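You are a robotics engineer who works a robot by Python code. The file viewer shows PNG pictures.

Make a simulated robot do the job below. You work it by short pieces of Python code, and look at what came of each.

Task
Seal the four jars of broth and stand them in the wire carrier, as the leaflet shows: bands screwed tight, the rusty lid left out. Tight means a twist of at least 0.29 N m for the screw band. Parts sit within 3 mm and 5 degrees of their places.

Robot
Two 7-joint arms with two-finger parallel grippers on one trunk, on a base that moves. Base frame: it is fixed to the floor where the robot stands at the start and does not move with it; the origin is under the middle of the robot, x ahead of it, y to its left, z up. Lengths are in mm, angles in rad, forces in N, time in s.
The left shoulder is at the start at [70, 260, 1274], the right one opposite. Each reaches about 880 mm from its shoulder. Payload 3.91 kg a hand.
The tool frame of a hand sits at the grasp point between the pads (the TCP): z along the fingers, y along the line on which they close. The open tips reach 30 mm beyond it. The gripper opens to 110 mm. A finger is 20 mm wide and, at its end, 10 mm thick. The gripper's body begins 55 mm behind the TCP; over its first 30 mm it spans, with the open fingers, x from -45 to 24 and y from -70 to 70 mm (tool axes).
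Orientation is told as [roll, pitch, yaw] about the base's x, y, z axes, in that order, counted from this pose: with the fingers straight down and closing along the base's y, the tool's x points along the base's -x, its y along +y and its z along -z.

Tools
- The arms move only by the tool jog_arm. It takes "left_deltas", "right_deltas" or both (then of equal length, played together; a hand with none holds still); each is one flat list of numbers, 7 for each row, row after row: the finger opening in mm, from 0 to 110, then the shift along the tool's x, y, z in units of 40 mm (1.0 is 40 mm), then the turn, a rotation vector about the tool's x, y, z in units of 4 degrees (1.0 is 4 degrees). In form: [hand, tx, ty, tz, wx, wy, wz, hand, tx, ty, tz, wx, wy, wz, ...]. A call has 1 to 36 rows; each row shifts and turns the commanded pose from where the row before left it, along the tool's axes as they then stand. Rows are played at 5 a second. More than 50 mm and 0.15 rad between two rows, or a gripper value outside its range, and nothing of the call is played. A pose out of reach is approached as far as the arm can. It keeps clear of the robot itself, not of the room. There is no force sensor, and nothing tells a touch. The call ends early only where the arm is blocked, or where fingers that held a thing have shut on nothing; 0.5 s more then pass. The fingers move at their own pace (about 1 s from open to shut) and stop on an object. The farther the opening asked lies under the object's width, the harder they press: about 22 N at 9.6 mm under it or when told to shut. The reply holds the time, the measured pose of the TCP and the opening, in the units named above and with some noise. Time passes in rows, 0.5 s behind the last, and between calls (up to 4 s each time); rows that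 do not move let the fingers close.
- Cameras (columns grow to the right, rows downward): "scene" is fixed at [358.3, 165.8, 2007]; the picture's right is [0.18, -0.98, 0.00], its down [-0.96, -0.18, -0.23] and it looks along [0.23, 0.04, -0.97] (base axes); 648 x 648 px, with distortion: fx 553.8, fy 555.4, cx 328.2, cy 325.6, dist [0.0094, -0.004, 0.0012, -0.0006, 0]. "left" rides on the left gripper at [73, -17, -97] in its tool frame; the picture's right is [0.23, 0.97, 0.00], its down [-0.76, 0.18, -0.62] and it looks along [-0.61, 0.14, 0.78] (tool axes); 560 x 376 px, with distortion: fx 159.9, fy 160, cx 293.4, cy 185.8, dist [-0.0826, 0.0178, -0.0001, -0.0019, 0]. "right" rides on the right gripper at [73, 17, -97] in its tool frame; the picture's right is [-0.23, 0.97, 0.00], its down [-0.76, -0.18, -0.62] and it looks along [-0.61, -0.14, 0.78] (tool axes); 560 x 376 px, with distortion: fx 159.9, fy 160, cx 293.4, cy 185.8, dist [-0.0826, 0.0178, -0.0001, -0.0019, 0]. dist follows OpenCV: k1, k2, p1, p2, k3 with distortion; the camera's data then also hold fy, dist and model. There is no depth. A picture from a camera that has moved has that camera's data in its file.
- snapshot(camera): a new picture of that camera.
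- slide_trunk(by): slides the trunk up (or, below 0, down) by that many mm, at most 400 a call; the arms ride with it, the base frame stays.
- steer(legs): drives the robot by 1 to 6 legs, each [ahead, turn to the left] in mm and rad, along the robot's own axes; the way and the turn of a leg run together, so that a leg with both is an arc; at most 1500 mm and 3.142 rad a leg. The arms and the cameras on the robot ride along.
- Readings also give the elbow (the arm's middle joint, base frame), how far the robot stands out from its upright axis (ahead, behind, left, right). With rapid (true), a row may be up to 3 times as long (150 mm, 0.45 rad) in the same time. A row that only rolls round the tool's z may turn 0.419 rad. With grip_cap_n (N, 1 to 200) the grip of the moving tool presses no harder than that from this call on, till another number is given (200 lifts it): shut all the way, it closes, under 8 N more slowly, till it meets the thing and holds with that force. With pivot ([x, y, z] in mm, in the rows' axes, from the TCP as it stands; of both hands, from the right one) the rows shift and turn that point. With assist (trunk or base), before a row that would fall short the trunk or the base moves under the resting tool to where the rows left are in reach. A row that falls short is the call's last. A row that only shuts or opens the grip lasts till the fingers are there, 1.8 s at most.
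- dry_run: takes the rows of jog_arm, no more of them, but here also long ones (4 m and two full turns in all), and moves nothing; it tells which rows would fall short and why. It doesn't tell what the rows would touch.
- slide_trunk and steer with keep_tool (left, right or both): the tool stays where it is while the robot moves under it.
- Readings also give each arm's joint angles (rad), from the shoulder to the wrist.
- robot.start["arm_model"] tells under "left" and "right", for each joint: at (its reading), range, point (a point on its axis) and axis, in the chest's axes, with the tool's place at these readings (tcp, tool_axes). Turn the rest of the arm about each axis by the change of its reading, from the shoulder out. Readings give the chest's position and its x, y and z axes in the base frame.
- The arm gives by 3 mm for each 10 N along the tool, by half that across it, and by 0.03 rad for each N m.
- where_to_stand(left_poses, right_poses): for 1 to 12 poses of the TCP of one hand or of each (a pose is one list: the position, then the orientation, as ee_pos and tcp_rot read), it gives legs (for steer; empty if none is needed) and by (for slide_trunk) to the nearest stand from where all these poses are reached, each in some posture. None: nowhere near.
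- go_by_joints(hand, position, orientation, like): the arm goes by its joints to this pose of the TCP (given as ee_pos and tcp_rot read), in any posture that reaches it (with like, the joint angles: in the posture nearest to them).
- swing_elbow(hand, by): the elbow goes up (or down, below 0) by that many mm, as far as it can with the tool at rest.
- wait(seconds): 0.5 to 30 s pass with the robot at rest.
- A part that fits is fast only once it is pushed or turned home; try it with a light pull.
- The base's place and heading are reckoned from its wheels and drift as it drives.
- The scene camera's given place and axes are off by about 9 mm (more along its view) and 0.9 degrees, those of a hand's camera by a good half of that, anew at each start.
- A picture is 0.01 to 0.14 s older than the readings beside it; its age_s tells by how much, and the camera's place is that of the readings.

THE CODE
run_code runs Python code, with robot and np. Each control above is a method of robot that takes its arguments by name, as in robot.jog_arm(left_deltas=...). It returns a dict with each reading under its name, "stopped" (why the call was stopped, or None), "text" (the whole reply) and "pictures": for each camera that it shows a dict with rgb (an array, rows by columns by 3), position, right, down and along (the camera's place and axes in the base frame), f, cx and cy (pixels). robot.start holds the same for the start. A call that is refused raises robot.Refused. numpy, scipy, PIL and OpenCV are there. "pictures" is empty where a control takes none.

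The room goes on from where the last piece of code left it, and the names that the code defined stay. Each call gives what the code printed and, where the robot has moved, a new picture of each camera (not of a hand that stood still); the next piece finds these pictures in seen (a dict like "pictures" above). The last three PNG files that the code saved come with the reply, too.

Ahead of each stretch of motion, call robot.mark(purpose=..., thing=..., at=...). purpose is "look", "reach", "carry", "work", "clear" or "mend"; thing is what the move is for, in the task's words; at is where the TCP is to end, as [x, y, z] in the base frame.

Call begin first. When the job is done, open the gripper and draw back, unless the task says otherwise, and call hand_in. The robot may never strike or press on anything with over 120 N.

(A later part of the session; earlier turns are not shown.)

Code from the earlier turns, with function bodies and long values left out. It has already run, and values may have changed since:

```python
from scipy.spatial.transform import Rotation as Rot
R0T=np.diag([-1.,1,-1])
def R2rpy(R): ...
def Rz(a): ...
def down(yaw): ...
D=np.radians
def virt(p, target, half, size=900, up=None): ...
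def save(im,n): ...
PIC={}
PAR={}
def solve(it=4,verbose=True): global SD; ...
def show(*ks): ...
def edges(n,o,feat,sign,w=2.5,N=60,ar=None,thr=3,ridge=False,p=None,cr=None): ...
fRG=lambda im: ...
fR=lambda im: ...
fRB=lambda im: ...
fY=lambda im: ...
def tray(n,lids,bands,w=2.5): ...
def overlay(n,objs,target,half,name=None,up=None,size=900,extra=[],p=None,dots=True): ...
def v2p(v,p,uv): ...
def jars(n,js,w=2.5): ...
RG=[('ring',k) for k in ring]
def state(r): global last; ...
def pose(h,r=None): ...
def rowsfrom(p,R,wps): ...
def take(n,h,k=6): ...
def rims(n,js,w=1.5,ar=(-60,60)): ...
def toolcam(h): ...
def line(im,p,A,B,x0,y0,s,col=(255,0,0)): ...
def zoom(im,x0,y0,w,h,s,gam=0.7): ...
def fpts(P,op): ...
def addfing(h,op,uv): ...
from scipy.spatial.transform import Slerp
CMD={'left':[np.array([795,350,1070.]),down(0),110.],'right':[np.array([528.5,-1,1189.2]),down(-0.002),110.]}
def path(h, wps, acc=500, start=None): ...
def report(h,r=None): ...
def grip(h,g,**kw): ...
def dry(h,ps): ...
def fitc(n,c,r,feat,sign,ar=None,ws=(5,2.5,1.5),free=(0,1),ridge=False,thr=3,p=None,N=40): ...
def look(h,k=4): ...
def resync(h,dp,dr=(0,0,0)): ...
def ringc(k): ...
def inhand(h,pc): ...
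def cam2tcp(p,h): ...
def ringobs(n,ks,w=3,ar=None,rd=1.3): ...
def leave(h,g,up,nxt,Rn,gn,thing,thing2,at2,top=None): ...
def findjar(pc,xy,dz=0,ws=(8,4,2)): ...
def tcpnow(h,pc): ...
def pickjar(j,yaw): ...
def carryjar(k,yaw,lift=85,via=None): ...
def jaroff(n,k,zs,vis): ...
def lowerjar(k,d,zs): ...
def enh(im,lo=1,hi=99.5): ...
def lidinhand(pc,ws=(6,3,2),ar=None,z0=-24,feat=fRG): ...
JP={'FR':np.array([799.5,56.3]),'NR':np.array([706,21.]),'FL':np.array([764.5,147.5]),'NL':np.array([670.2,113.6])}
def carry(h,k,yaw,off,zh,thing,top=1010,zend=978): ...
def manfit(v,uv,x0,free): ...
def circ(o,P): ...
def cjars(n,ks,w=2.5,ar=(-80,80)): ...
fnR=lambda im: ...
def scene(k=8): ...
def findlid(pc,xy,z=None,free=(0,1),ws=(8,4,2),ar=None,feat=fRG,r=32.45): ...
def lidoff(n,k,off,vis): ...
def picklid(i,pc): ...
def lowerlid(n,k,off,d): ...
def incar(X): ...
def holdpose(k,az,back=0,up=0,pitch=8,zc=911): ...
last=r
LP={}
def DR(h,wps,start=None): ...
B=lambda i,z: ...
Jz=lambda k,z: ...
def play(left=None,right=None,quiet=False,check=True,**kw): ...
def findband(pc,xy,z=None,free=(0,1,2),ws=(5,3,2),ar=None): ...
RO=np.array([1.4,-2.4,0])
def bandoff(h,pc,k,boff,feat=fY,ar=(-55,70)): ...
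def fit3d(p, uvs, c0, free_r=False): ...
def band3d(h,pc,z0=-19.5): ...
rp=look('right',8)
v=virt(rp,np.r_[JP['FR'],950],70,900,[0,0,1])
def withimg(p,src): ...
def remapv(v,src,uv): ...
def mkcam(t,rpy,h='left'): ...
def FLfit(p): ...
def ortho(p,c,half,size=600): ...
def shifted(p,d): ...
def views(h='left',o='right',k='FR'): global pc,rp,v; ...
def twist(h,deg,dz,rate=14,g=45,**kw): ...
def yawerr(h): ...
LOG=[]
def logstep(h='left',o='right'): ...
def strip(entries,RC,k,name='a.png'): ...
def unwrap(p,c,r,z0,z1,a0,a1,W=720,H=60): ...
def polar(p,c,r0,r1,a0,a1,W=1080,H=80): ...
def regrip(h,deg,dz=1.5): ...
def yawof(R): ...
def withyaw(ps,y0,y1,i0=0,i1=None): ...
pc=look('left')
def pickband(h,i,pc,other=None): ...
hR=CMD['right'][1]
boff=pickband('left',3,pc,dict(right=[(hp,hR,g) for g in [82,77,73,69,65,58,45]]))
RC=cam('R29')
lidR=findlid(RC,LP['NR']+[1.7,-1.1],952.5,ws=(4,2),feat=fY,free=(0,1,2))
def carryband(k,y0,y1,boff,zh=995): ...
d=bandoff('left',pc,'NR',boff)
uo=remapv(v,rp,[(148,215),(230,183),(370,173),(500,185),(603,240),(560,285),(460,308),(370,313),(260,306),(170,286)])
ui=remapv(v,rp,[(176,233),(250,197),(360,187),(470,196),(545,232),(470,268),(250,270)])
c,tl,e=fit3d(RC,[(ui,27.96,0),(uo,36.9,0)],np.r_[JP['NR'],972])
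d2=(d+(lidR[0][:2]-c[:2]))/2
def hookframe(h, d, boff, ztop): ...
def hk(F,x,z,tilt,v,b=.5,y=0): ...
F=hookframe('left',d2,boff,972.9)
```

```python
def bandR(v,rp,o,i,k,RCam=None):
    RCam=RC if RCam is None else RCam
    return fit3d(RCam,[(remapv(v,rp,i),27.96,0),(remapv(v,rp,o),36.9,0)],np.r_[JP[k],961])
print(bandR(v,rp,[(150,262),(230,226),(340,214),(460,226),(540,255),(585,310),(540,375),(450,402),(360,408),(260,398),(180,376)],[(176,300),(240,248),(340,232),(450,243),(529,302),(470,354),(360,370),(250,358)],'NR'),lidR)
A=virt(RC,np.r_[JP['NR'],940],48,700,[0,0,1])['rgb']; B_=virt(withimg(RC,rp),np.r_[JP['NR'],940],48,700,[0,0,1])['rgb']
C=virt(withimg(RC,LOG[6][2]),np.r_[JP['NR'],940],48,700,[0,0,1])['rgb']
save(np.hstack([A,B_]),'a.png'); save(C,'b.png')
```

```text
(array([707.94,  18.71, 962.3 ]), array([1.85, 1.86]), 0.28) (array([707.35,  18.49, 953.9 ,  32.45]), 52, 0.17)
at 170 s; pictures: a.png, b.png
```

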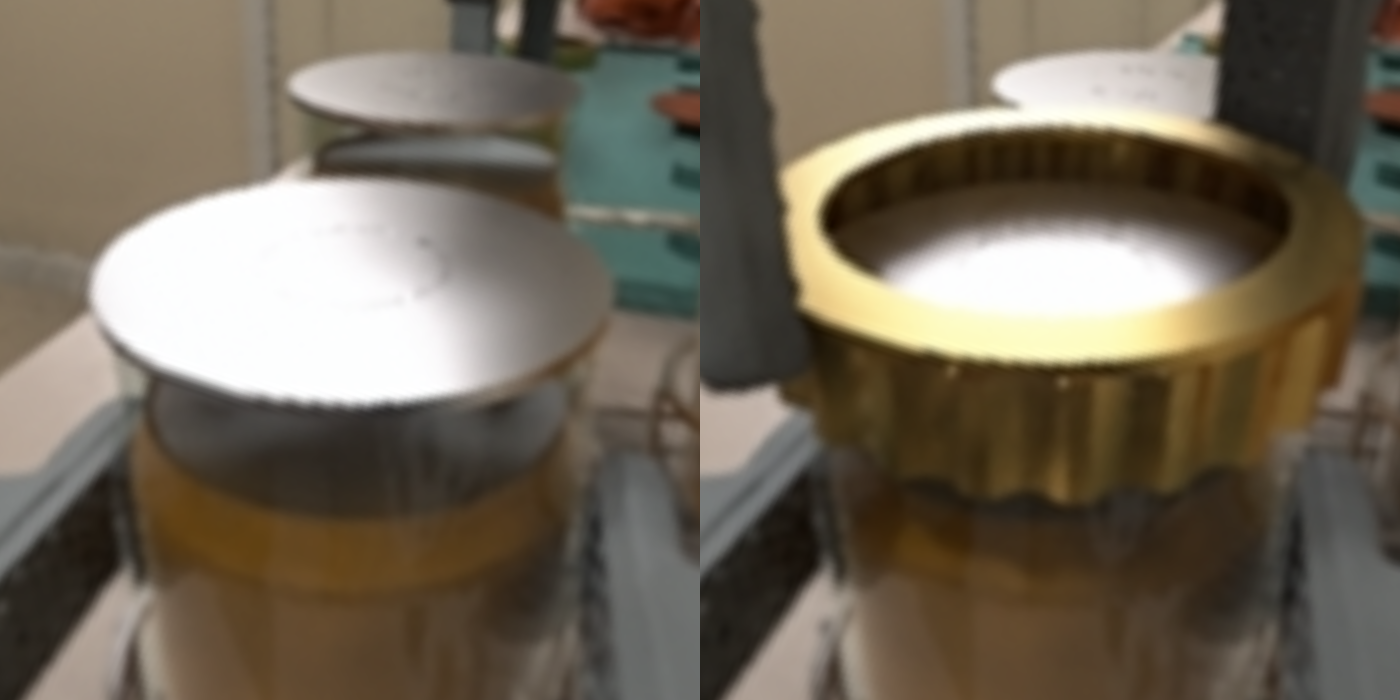

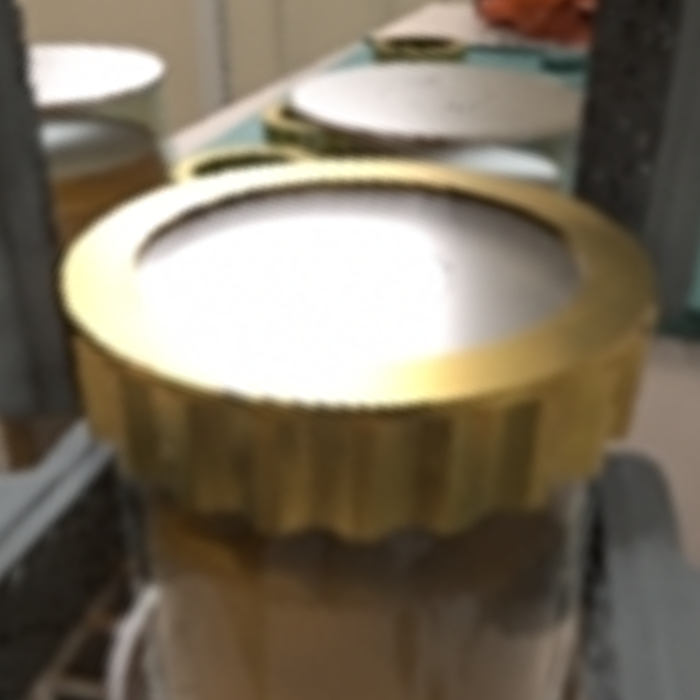

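```python
robot.mark(purpose='mend',thing='screw band',at=[706,20,982])
play(left=path('left',[hk(F,-0.6,-4,0,12,y=.6),hk(F,-0.6,-0.5,0,8,y=.6)]))
views(k='NR'); report('right')
```

```text
left t 171.1 pos [706.1  19.6 987.4] err [ 1.35 -1.28 -1.3 ] roterr(mrad) [-2. -1.  3.] open 71.2 q [ 1.95  0.03 -1.87  1.66 -1.25  0.35  2.81] stopped None
in hand (array([ -0.44,  -0.25, -22.46]), array([0.67, 1.05]), 0.15) tcp [706.42  19.71 986.47] band top [705.92  19.66 964.01]
right t 171.1 pos [714.5   3.2 913.7] err [1.79 2.57 0.19] roterr(mrad) [-3. -1. -0.] open 67.2 q [ 1.05  0.43 -1.25  1.38 -0.82  0.78 -2.48] stopped None
at 171 s; pictures: scene, left, a.png
```

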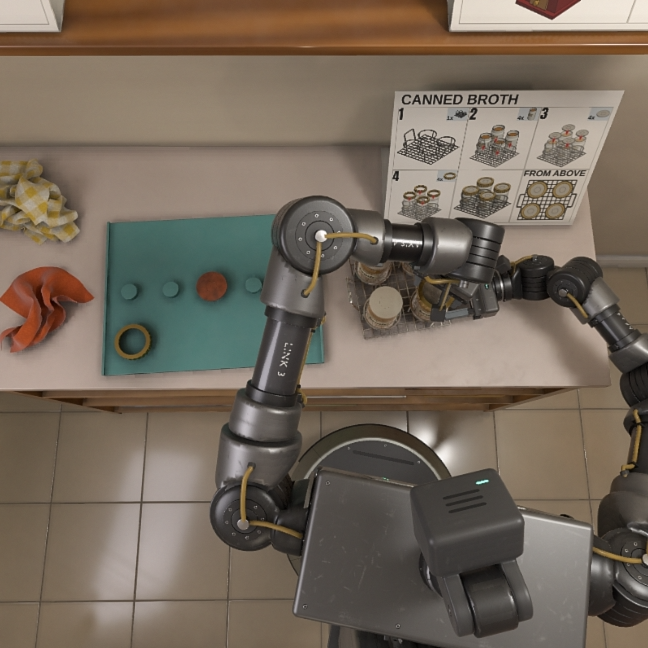

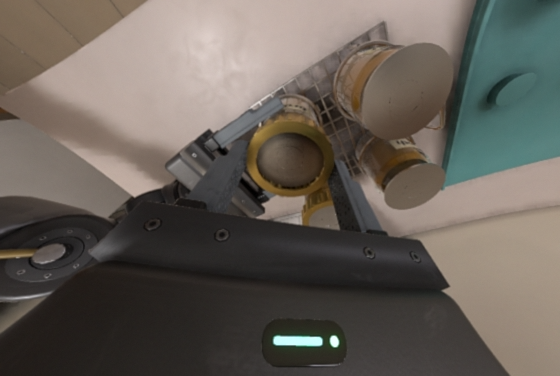

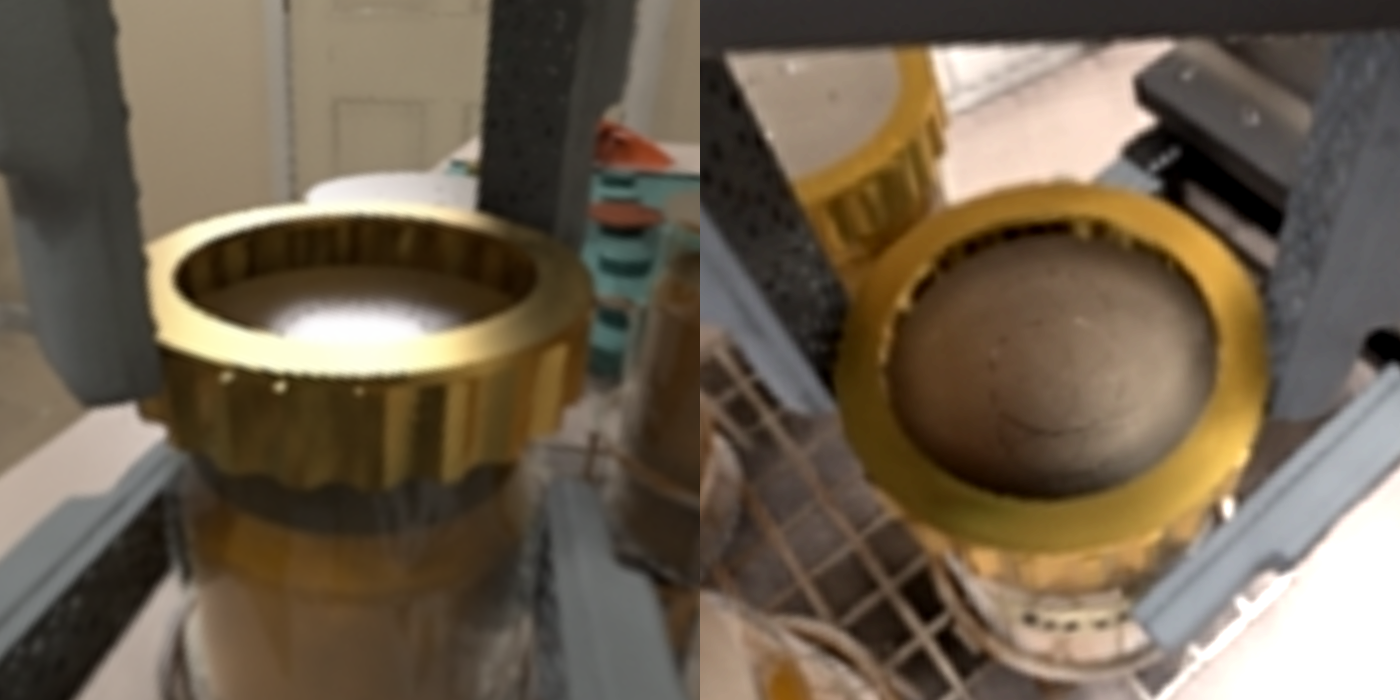

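```python
c,tl,e=bandR(v,rp,[(147,248),(230,214),(350,201),(470,211),(545,238),(590,286),(540,344),(450,371),(360,377),(260,369),(180,350)],[(174,278),(240,229),(350,214),(460,225),(536,277),(470,326),(360,342),(250,330)],'NR'); print(c,tl,e,'bottom',c+Rot.from_rotvec(D(np.r_[tl,0])).apply([0,0,-14.4]))
va=virt(RC,np.r_[JP['NR'],940],48,700,[0,0,1])
for p_ in [RC,withimg(RC,rp)]:
    print(fitc(None,[707.5,18.5,936.5],28.1,lambda im:im[...,0]-im[...,2],1,(115,245),p=p_,ws=(5,3,2),free=(0,1,2),N=60))
print(cam2tcp(RC,'right')[0], cam2tcp(RC,'right')[0]+18*cam2tcp(RC,'right')[1][:,2])
# the same for the first jar, whose band is on its thread
p1=withimg(RC,LOG[6][2]); print(bandR(va,RC,[(62,285),(140,197),(250,165),(360,157),(480,168),(590,210),(656,295),(590,368),(480,400),(360,409),(240,398),(130,362)],[(136,262),(220,198),(350,180),(480,196),(583,275),(480,343)],'NR'))
print(fitc(None,[707.5,18.5,936.5],28.1,fRB,1,(115,245),p=withimg(RC,PIC['R27'][0]),ws=(5,3,2),free=(0,1,2),N=60))
```

```text
[705.77  21.1  964.44] [1.85 0.93] 0.14 bottom [705.53  21.56 950.05]
(array([707.08,  19.76, 934.19,  28.1 ]), 60, 0.1)
(array([707.83,  18.03, 935.07,  28.1 ]), 49, 0.16)
[714.01   2.29 914.38] [707.68  18.95 911.87]
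(array([707.12,  20.53, 954.81]), array([-0.22,  0.65]), 0.19)
(array([706.52,  21.67, 931.43,  28.1 ]), 60, 0.19)
at 171 s; pictures: none, as the robot has not moved
```

```python
t,R=cam2tcp(pc,'left')
a1=findlid(pc,LP['NL'],952.5,ws=(3,2),feat=fnR,ar=(-60,70),free=(0,1)); a2=findlid(pc,LP['FL'],952.5,ws=(3,2),feat=fnR,ar=(-90,40),free=(0,1)); a3=findlid(pc,LP['NL'],952.5,ws=(3,2),feat=fY,ar=(140,250),free=(0,1))
print(a1,a3,LP['NL']); print(a2,LP['FL']); print(t+R@R0T@[-.4,-.1,-21.3],JP['NR'],LP['NR'])
overlay(None,RG,np.r_[JP['NR']+[0,45],940],115,'a.png',p=pc,extra=[(np.r_[LP[k],952.5],32.45) for k in ['NL','FL']]+[(np.r_[JP['NR'],952.5],32.45),(np.r_[JP['NR'],952.5],12.5)],size=1100)
A=virt(RC,np.r_[JP['NR'],940],48,700,[0,0,1])['rgb']; B_=virt(withimg(RC,rp),np.r_[JP['NR'],940],48,700,[0,0,1])['rgb']; save(np.hstack([A,B_]),'b.png')
```

```text
(array([669.67, 111.99, 952.5 ,  32.45]), 29, 0.17) (array([668.85, 111.69, 952.5 ,  32.45]), 53, 0.25) [669.29 112.78]
(array([763.6 , 146.83, 952.5 ,  32.45]), 58, 0.05) [763.74 147.13]
[706.01  19.79 965.17] [706.    20.08] [705.14  20.66]
at 171 s; pictures: a.png, b.png
```

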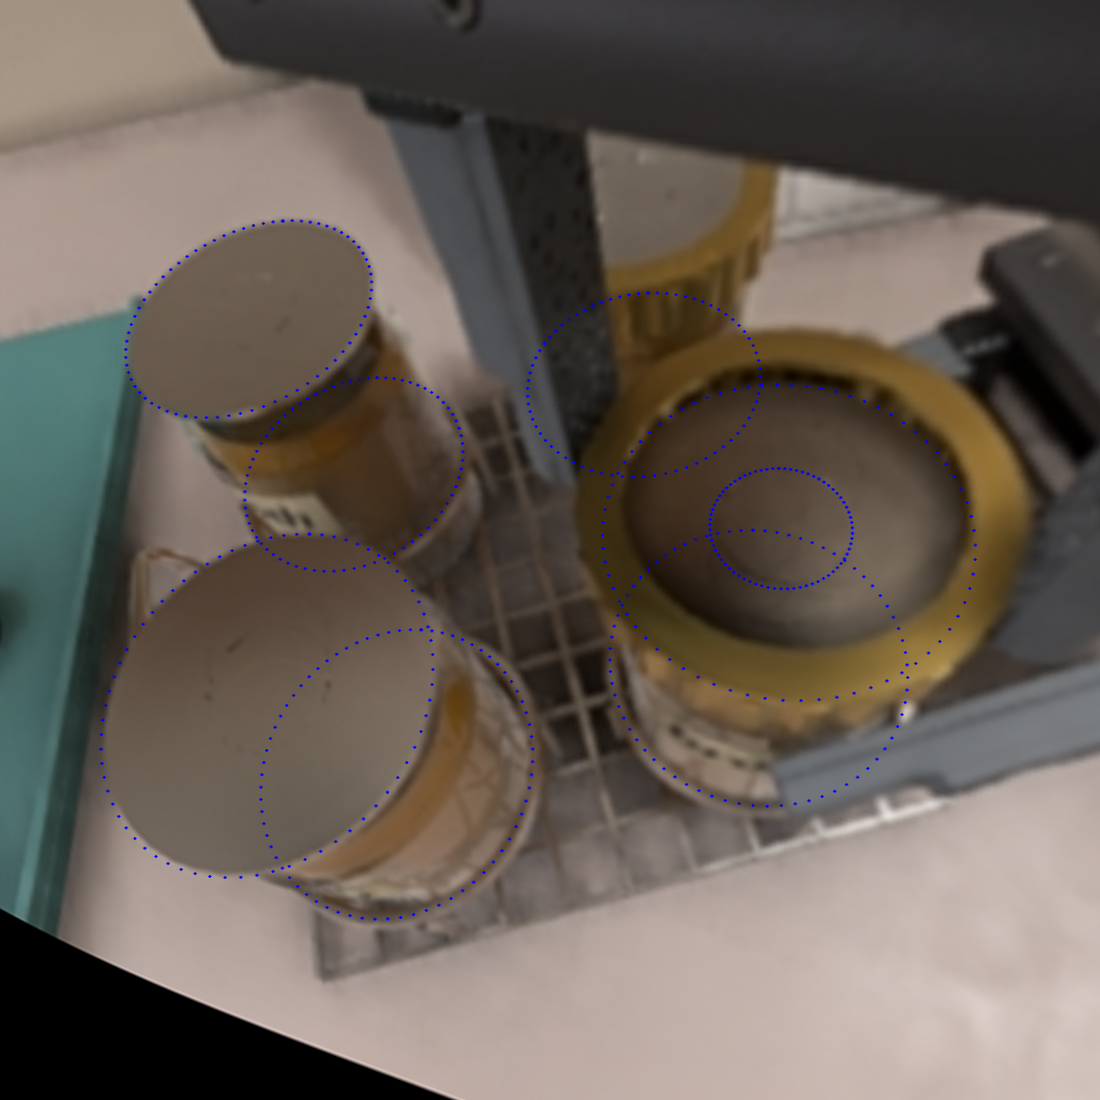

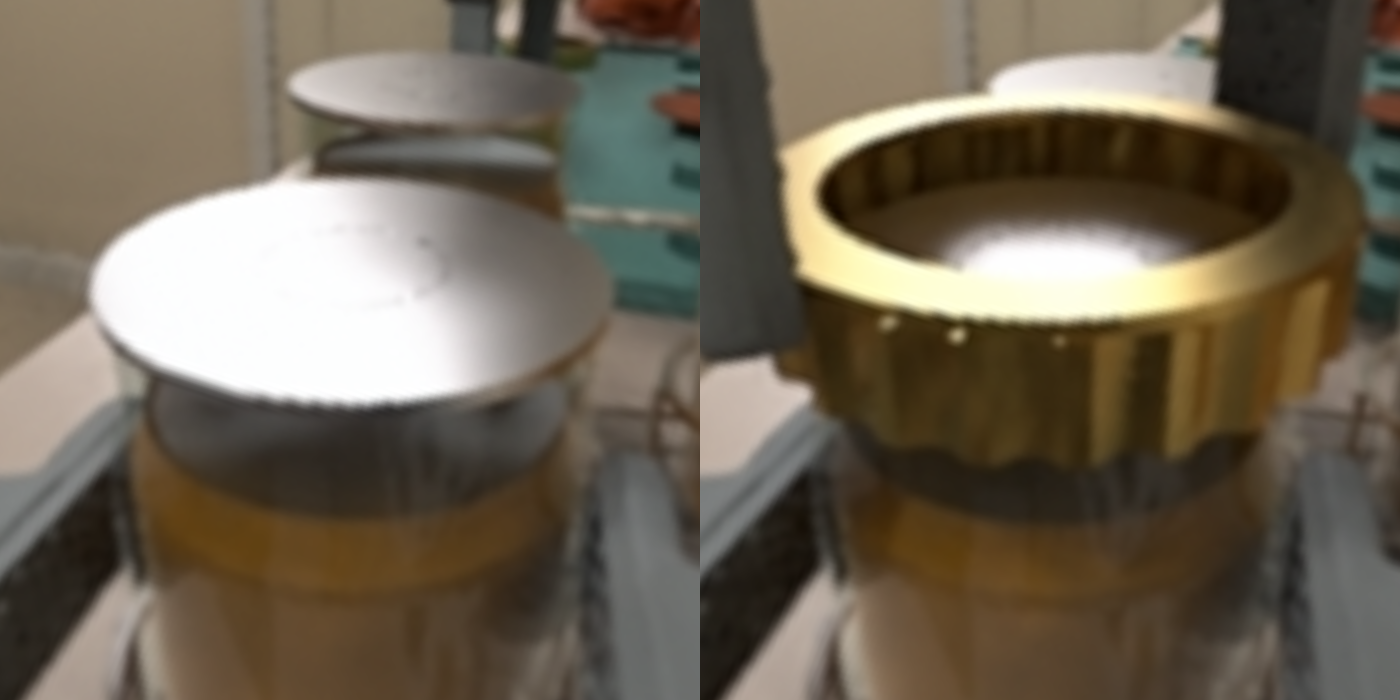

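```python
robot.mark(purpose='carry',thing='screw band',at=[706,20,982])
play(left=path('left',[hk(F,-0.8,-3,0,7,y=1.1),hk(F,-0.8,-8.3,0,7,y=1.1)]))
views(k='NR'); report('right')
save(virt(withimg(RC,rp),np.r_[JP['NR'],940],48,700,[0,0,1])['rgb'],'b.png')
```

```text
left t 172.3 pos [707.3  19.1 982.3] err [ 2.55 -2.32  1.4 ] roterr(mrad) [-7. -1. -0.] open 71.2 q [ 1.94  0.04 -1.87  1.66 -1.24  0.34  2.81] stopped None
in hand (array([ -0.39,  -0.25, -22.31]), array([0.56, 0.54]), 0.17) tcp [707.27  21.3  984.67] band top [706.84  21.07 962.36]
right t 172.3 pos [714.5   3.3 913.3] err [ 1.79  2.67 -0.21] roterr(mrad) [ 2. -0. -1.] open 67.2 q [ 1.05  0.43 -1.25  1.38 -0.82  0.79 -2.49] stopped None
at 172 s; pictures: scene, left, a.png, b.png
```

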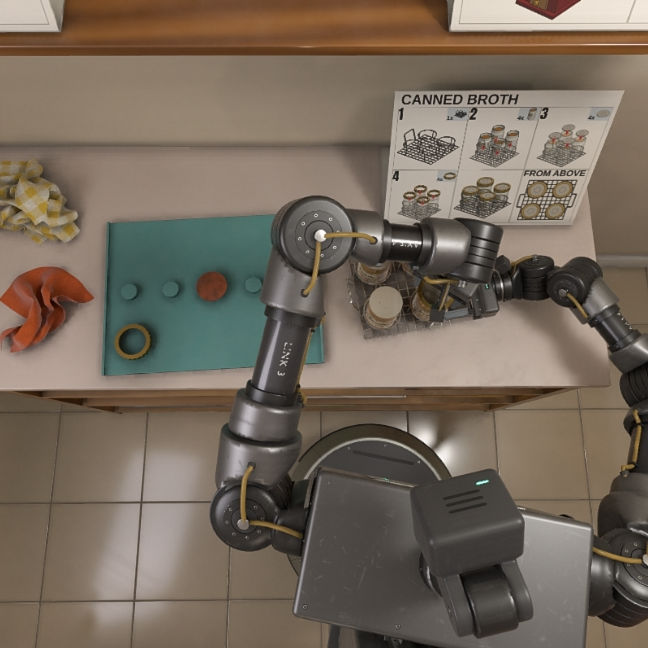

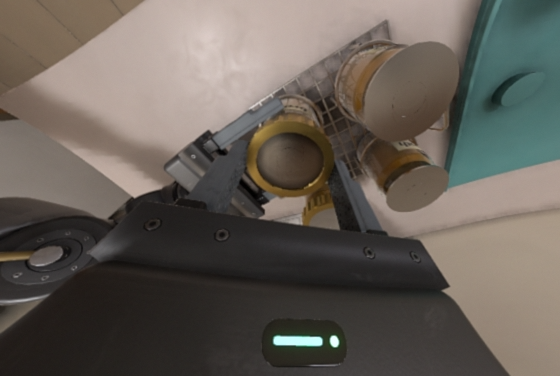

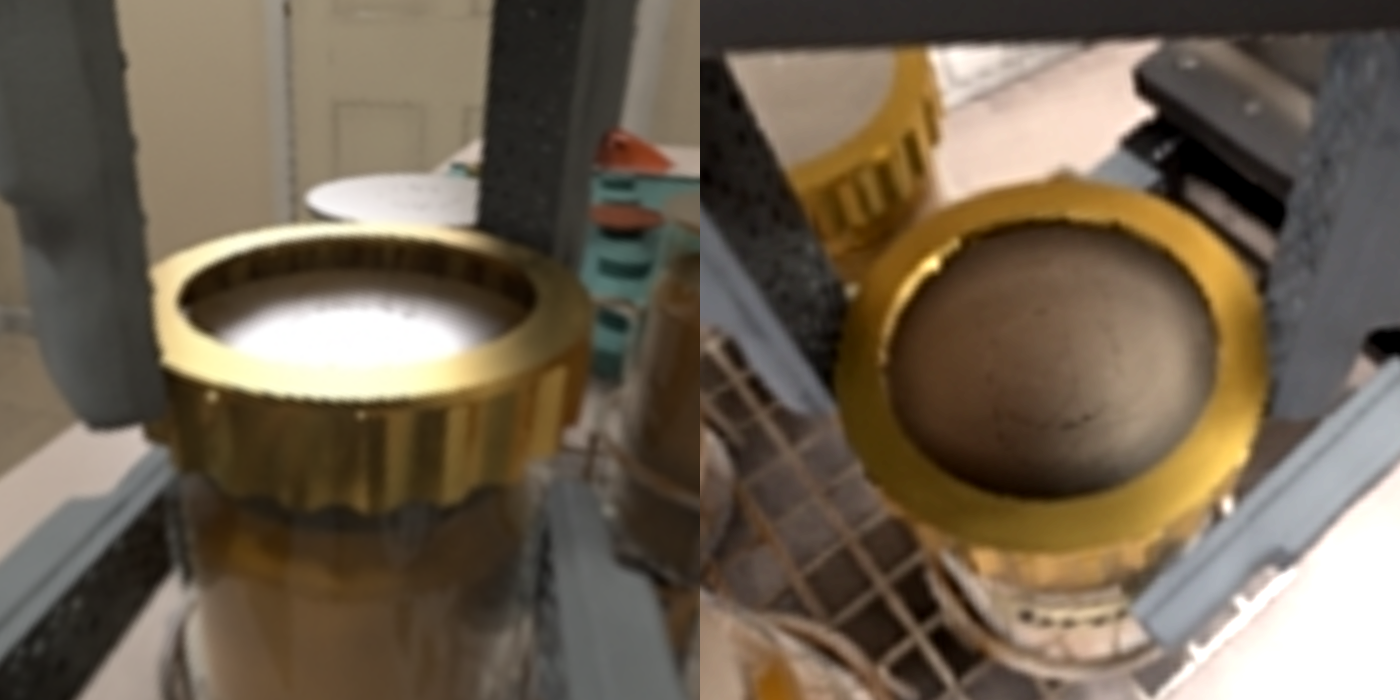

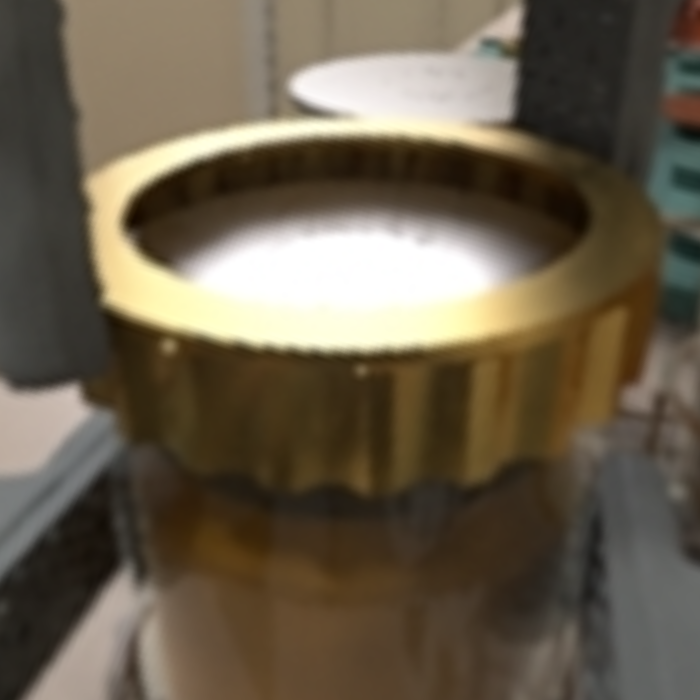

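```python
def twist(h,deg,dz,rate=18,g=45,dxy=(0,0),**kw):
    p,R,_=CMD[h]; n=max(2,int(np.ceil(abs(deg)/rate))+1)
    w=np.ones(n); w[0]=w[-1]=.5; u=np.cumsum(w)/w.sum()
    play(**{h:[(p+np.array([dxy[0],dxy[1],dz])*x,Rz(-D(deg)*x)@R,g) for x in u]},**kw)
robot.mark(purpose='work',thing='screw band',at=[706,20,975])
LOG1=LOG; LOG=[]; TW=0
try: twist('left',315,-2.0,dxy=(.6,-.7))
except robot.Refused as e:
    print(e); twist('left',315,-2.0)
TW=315; logstep()
save(np.hstack([virt(withimg(RC,LOG[-1][2]),np.r_[JP['NR'],940],48,600,[0,0,1])['rgb'],virt(withimg(RC,LOG1[4][2]),np.r_[JP['NR'],940],48,600,[0,0,1])['rgb']]),'b.png')
print(band3d('left',LOG[-1][1],-22))
```

```text
left t 176.5 pos [705.9  19.2 977.7] err [ 0.55 -1.52 -1.2 ] roterr(mrad) [-0. -7.  3.] open 71.2 q [ 2.17 -0.07 -2.25  1.73 -0.77  0.48 -2.52] stopped None
turned 315 lag (np.float64(2.6), np.float64(1.7)) holder (np.float64(-1.5), np.float64(-2.5)) open 71.2 zerr -1.2 q7 -2.517
(array([  0.06,  -0.1 , -23.1 ]), array([ 0.58, -0.4 ]), 0.24)
at 177 s; pictures: scene, left, b.png
```

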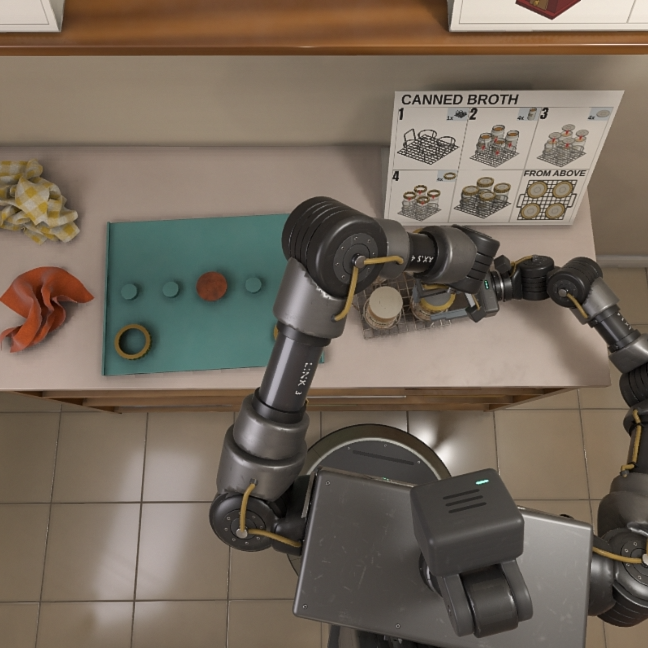

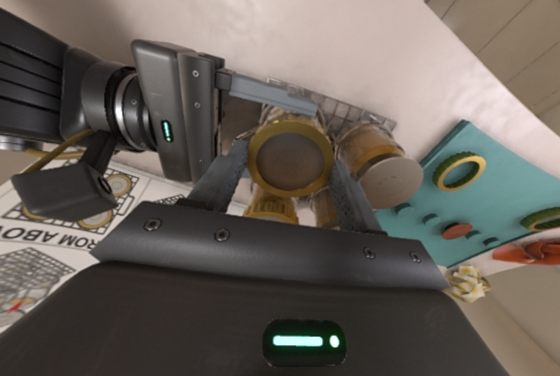

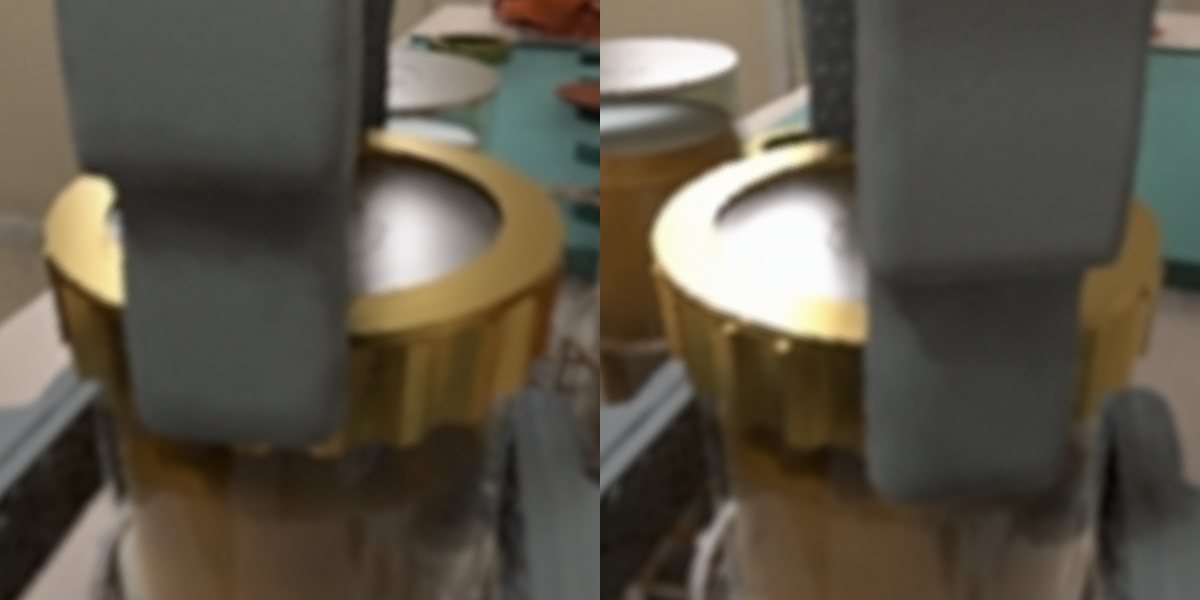

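```python
regrip('left',165,dz=-4); logstep()
for step in [140,14,14,14]:
    twist('left',step,-step/360*4 if step>50 else 0,quiet=True); TW+=step
    if logstep()>17: break
report('left'); report('right')
strip(LOG[-3:],RC,'NR')
save(np.vstack([unwrap(withimg(RC,e[2]),[707.7,18.7],37.3,958,936,-150,10,960,110) for e in LOG[-3:]]),'b.png')
```

```text
left t 180.7 pos [707.7  21.1 972.3] err [ 2.35  0.38 -2.6 ] roterr(mrad) [1. 0. 5.] open 72.7 q [ 1.92  0.03 -1.88  1.66 -1.25  0.33  0.19] stopped None
turned 315 lag (np.float64(5.0), np.float64(3.5)) holder (np.float64(1.6), np.float64(1.5)) open 72.7 zerr -2.6 q7 0.194
turned 455 lag (np.float64(3.2), np.float64(2.3)) holder (np.float64(-2.6), np.float64(-2.2)) open 72.7 zerr -2.0 q7 -2.121
turned 469 lag (np.float64(7.6), np.float64(6.6)) holder (np.float64(-5.5), np.float64(-5.0)) open 72.7 zerr -2.1 q7 -2.344
turned 483 lag (np.float64(22.9), np.float64(21.3)) holder (np.float64(-19.4), np.float64(-17.1)) open 71.5 zerr -2.3 q7 -2.552
left t 184.6 pos [707.3  20.2 971. ] err [ 1.95 -0.52 -2.34] roterr(mrad) [ 2. -3. 23.] open 71.5 q [ 2.15 -0.08 -2.26  1.72 -0.77  0.47 -2.55] stopped None
right t 184.6 pos [713.1   4.  914.8] err [0.39 3.37 1.29] roterr(mrad) [ -1.  -2. -19.] open 67.2 q [ 1.04  0.44 -1.23  1.4  -0.81  0.76 -2.47] stopped None
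at 185 s; pictures: scene, left, a.png, b.png
```

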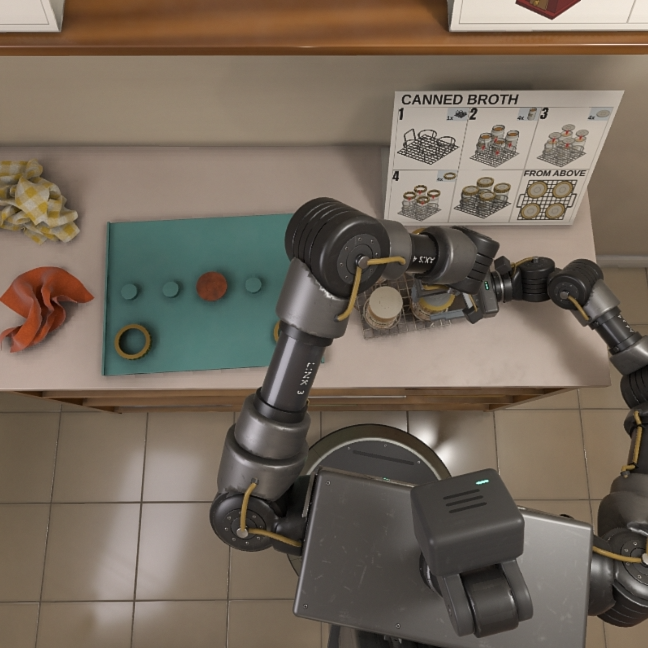

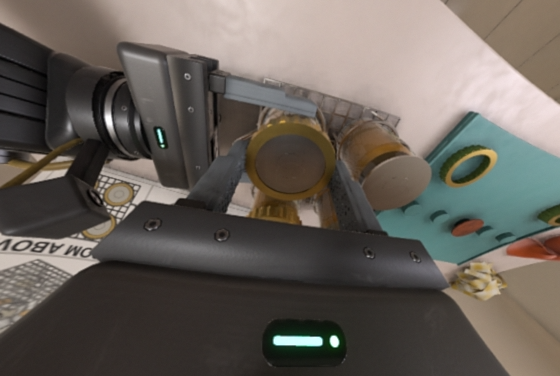

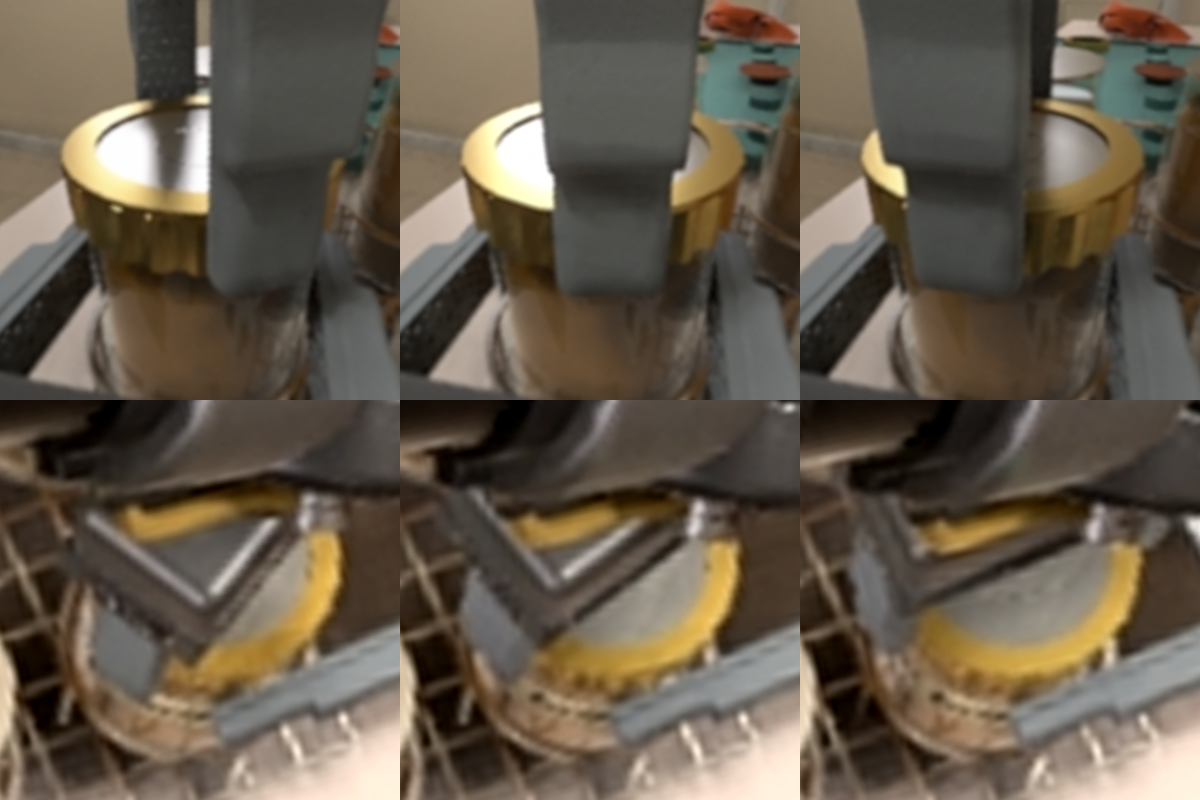

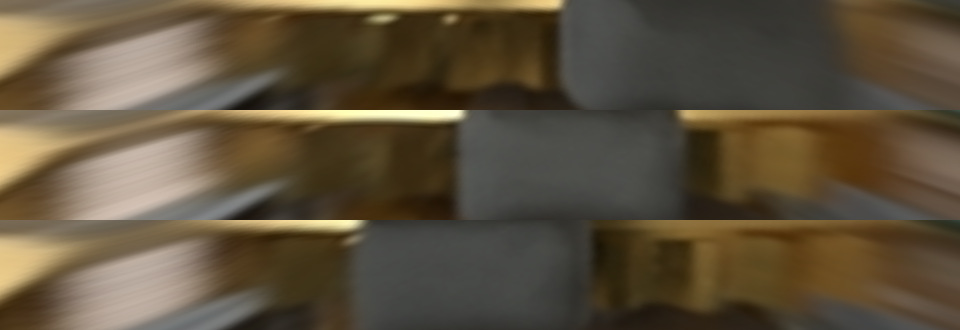

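```python
p=CMD['left'][0].copy(); y0=yawof(CMD['left'][1])-360; print(y0)
Bp=B(4,885.5)
for v_ in range(160,40,-4):
    pl=path('left',[dict(p=[p[0],p[1],1015],g=86,v=min(90,v_),b=15),dict(p=[615,235,1012],g=96,v=v_,b=40),dict(p=Bp+[0,0,65],v=v_,b=25),dict(p=Bp+[0,0,24],v=min(80,v_))],acc=350)
    if len(pl)>=21: break
pl=withyaw(pl,y0,-172)
Rw_=down(D(-10)); Rm=Slerp([0,1],Rot.from_matrix([hR,Rw_]))(.12).as_matrix()
pr=path('right',[dict(p=holdpose('NR',90,68,16)[0]+RO,g=86,v=100,b=8),dict(p=[735,-110,985],R=Rm,g=96,v=200,b=40),dict(p=[610,-230,1050],R=Rw_,v=200)],acc=350)
print(len(pl),len(pr),DR('right',[(a,b) for a,b,_ in pr]),DR('left',[(a,b) for a,b,_ in pl]))
robot.mark(purpose='clear',thing='screw band',at=[p[0],p[1],1015])
play(left=[(p,CMD['left'][1],86)]*3,right=[tuple(CMD['right'][:2])+(g,) for g in (45,45,86)],quiet=True)
robot.mark(purpose='reach',thing='screw band',at=Bp.tolist())
play(left=pl,right=pr)
pc=look('left'); print(findband(pc,PAR['band4']),PAR['band4'],cam2tcp(pc,'left')[0])
sp=scene(12); overlay(None,[],[740,80,920],130,'b.png',p=sp,extra=[(np.r_[JP[k],952.5],32.5) for k in ['NL','FL']]+[(np.r_[ringc(k)[:2],955],28) for k in ['FR','NR']],size=800)
for k,f in [('FL',fnR),('NL',fY)]: print(k,findlid(sp,JP[k],952.5,ws=(2,1.5),feat=f),LP[k])
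for k in ['FR','NR']: print(k,findband(sp,JP[k],955,free=(0,1),ws=(1.5,1.5)),JP[k],ringc(k))
```

```text
-340.0
rows 21 deg/row 8.4
21 21 every row is in reach every row is in reach
left t 191.5 pos [594.  291.1 909.2] err [ 0.4   0.05 -0.3 ] roterr(mrad) [ 4. -7.  5.] open 96.4 q [ 1.97  0.75 -2.17  2.38 -1.15 -0.03  0.11] stopped None
right t 191.5 pos [ 610.2 -227.3 1049.7] err [ 0.2  2.7 -0.3] roterr(mrad) [-1. -1. -2.] open 95.9 q [ 2.26  0.61 -1.95  2.32 -1.22  0.43 -2.85] stopped None
(array([594.79, 291.36, 867.42,  27.96]), 60, 0.1) [593.6  291.05] [594.26 290.69 910.88]
FL (array([763.72, 147.03, 952.5 ,  32.45]), 24, 0.09) [763.74 147.13]
NL (array([669.28, 112.7 , 952.5 ,  32.45]), 59, 0.11) [669.29 112.78]
FR (array([799.46,  55.98, 955.  ,  27.96]), 60, 0.09) [799.71  55.9 ] [798.71  55.64 881.95]
NR (array([706.36,  19.81, 955.  ,  27.96]), 60, 0.11) [706.    20.08] [705.43  20.15 881.95]
at 192 s; pictures: scene, right, left, b.png
```

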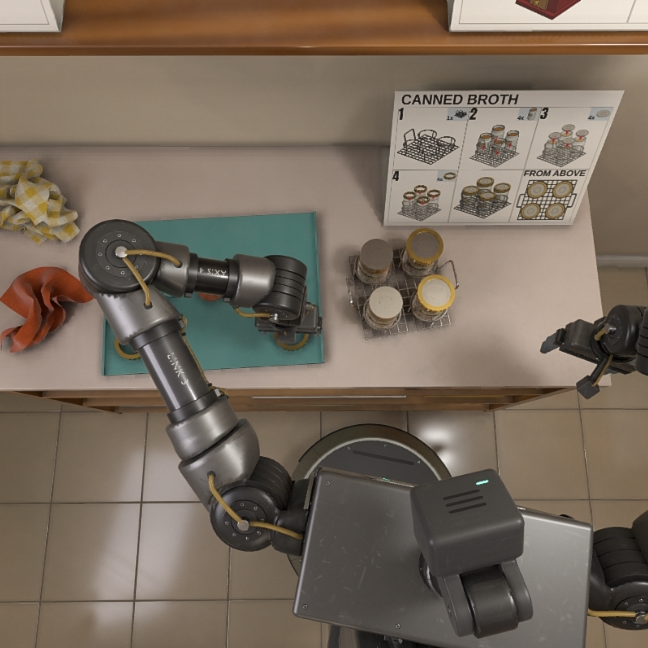

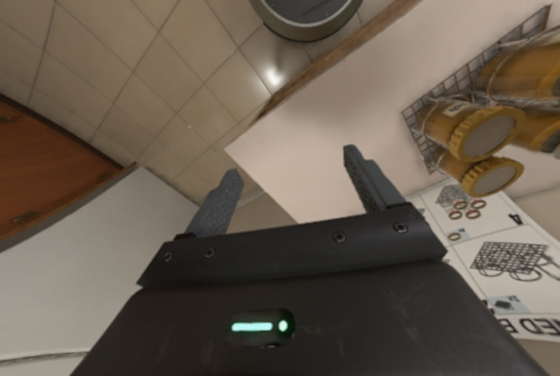

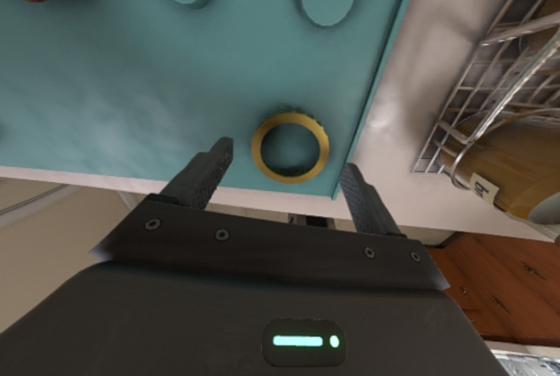

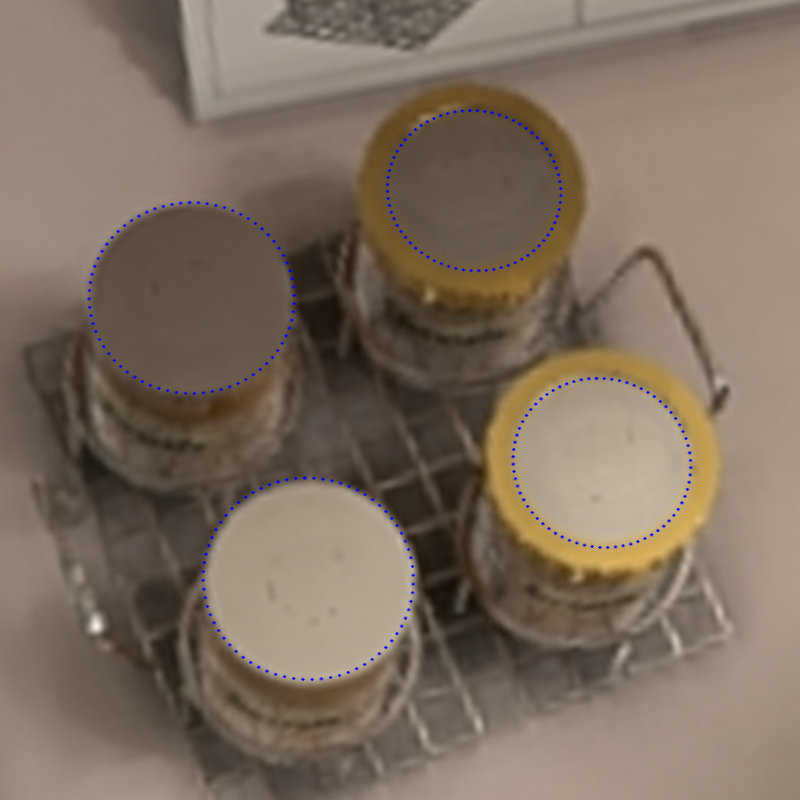

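```python
BP={k:findband(sp,JP[k],955,free=(0,1),ws=(1.5,1.5))[0][:2] for k in ['FR','NR']}
boff=pickband('left',4,pc)
play(left=carryband('FL',-172,-8,boff))
print([l for l in last['text'].split('\n') if 'allow' in l])
def lview(k):
    global pc
    pc=look('left',8); b=band3d('left',pc,boff[2]); t,R=cam2tcp(pc,'left'); print('in hand',b,'tcp',t,'band top',t+R@R0T@boff,'tool tilt',np.degrees(R2rpy(R)[:2]))
    rp=look('right',8)
    save(np.hstack([virt(rp,np.r_[JP[k],950],70,600,[0,0,1])['rgb'],enh(virt(inhand('left',pc),[0,0,-25],60,600)['rgb'],1,95)]),'a.png')
    return t+R@R0T@boff
c=lview('FL'); d=bandoff('left',pc,'FL',boff); print(d); pH=pc
ref0=findband(pc,BP['NR'],955,ws=(4,2)); print(ref0,BP['NR'])
```

```text
left t 192.7 pos [594.4 290.7 884.9] err [ 0.27 -1.02 -1.44] roterr(mrad) [ 5. -7.  4.] open 90.3 q [ 1.9   0.74 -2.18  2.36 -1.13 -0.09  0.09] stopped None
before closing (array([ -0.85,  -0.33, -19.99,  27.96]), 60, 0.1)
left t 194.0 pos [594.7 290.8 884.6] err [-0.07 -1.28 -1.74] roterr(mrad) [ 5. -7.  4.] open 72.2 q [ 1.9   0.74 -2.18  2.35 -1.13 -0.09  0.09] stopped None
in hand (array([ -0.27,  -0.14, -19.33,  27.96]), 60, 0.1)
rows 22 deg/row 8.2
left t 198.9 pos [764.7 146.  992.7] err [ 0.68 -1.23 -2.3 ] roterr(mrad) [-1. -6.  7.] open 72.2 q [ 1.97  0.28 -1.97  1.61 -1.27  0.37  2.75] stopped None
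["left joints allow a turn about the tool's z of: [5.934, -0.175]"]
in hand (array([  0.41,  -0.03, -21.42]), array([ 0.38, -0.46]), 0.16) tcp [764.79 146.52 994.38] band top [764.58 146.42 975.05] tool tilt [ 0.03 -0.21]
band [764.58 146.42 975.05] lid (array([764.02, 147.72, 952.5 ,  32.45]), 40, 0.1) was [763.74 147.13]
[-0.55  1.29]
(array([706.98,  21.82, 956.73,  27.96]), 56, 0.09) [706.36  19.81]
at 199 s; pictures: scene, left, a.png
```

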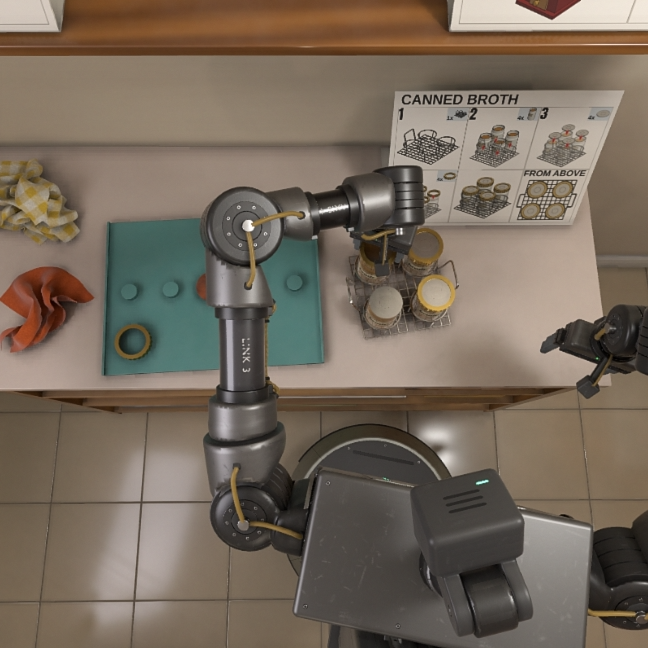

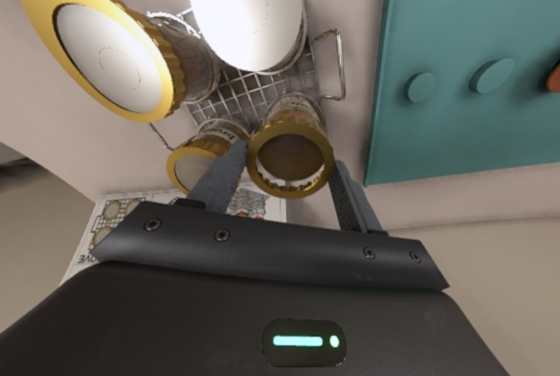

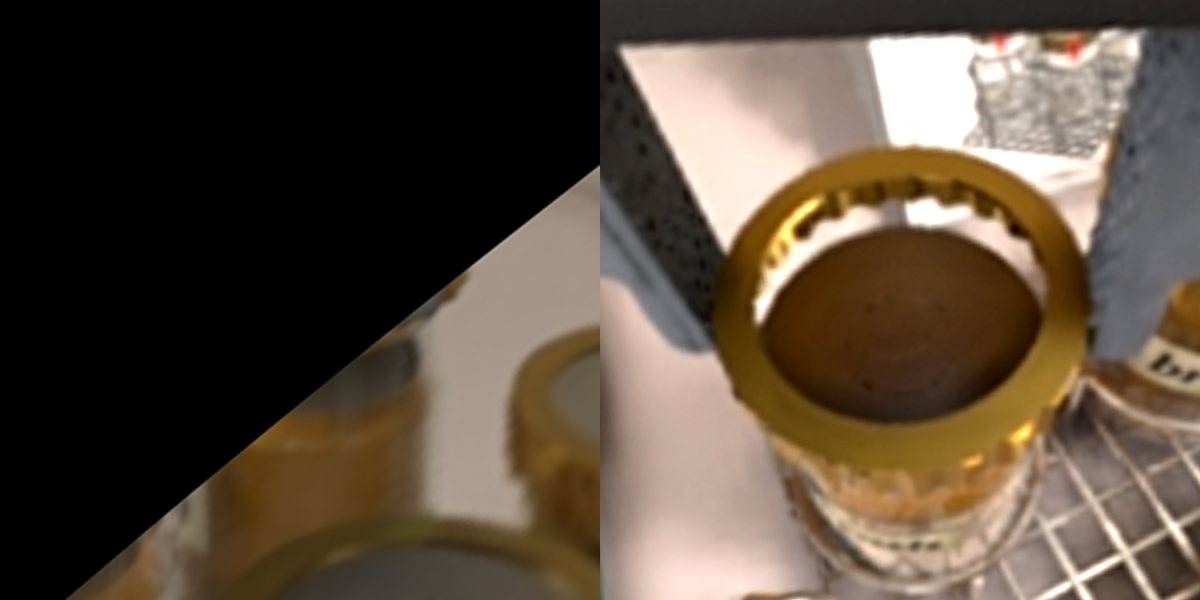

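```python
def refs(pc,k):
    out=[]
    if k=='FL':
        out.append(findband(pc,BP['NR'],955.5,ws=(5,3,2))[0][:3]); out.append(findlid(pc,LP['NL'],952.5,ws=(4,2),feat=fY,free=(0,1,2))[0][:3])
    return np.array(out)
r0=refs(pH,'FL'); J0=c[:2]+d+.7*(JP['FL']-LP['FL'])
F=hookframe('left',d,boff,973.9)
play(left=path('left',[hk(F,-1.5,4.5,5,50,1),hk(F,-1.5,0.8,5,9),hk(F,0.2,0.3,5,7),hk(F,-0.2,-1.8,0,25)]))
c=lview('FL'); r1=refs(pc,'FL'); print(r1-r0); e=c-(r1-r0).mean(0); print('band',e,'jar',J0)
```

```text
left t 201.7 pos [763.8 150.2 985.4] err [ 0.53  1.65 -1.  ] roterr(mrad) [-2. -6.  7.] open 72.2 q [ 1.95  0.29 -1.97  1.62 -1.27  0.35  2.74] stopped None
in hand (array([  0.27,  -0.08, -21.17]), array([ 0.26, -0.28]), 0.17) tcp [764.94 148.65 984.22] band top [764.74 148.54 964.89] tool tilt [-0.01 -0.26]
[[ 0.59 -0.73 -1.55]
 [ 0.55 -0.6  -1.04]]
band [764.17 149.2  966.18] jar [764.52 147.72]
at 202 s; pictures: scene, left, a.png
```

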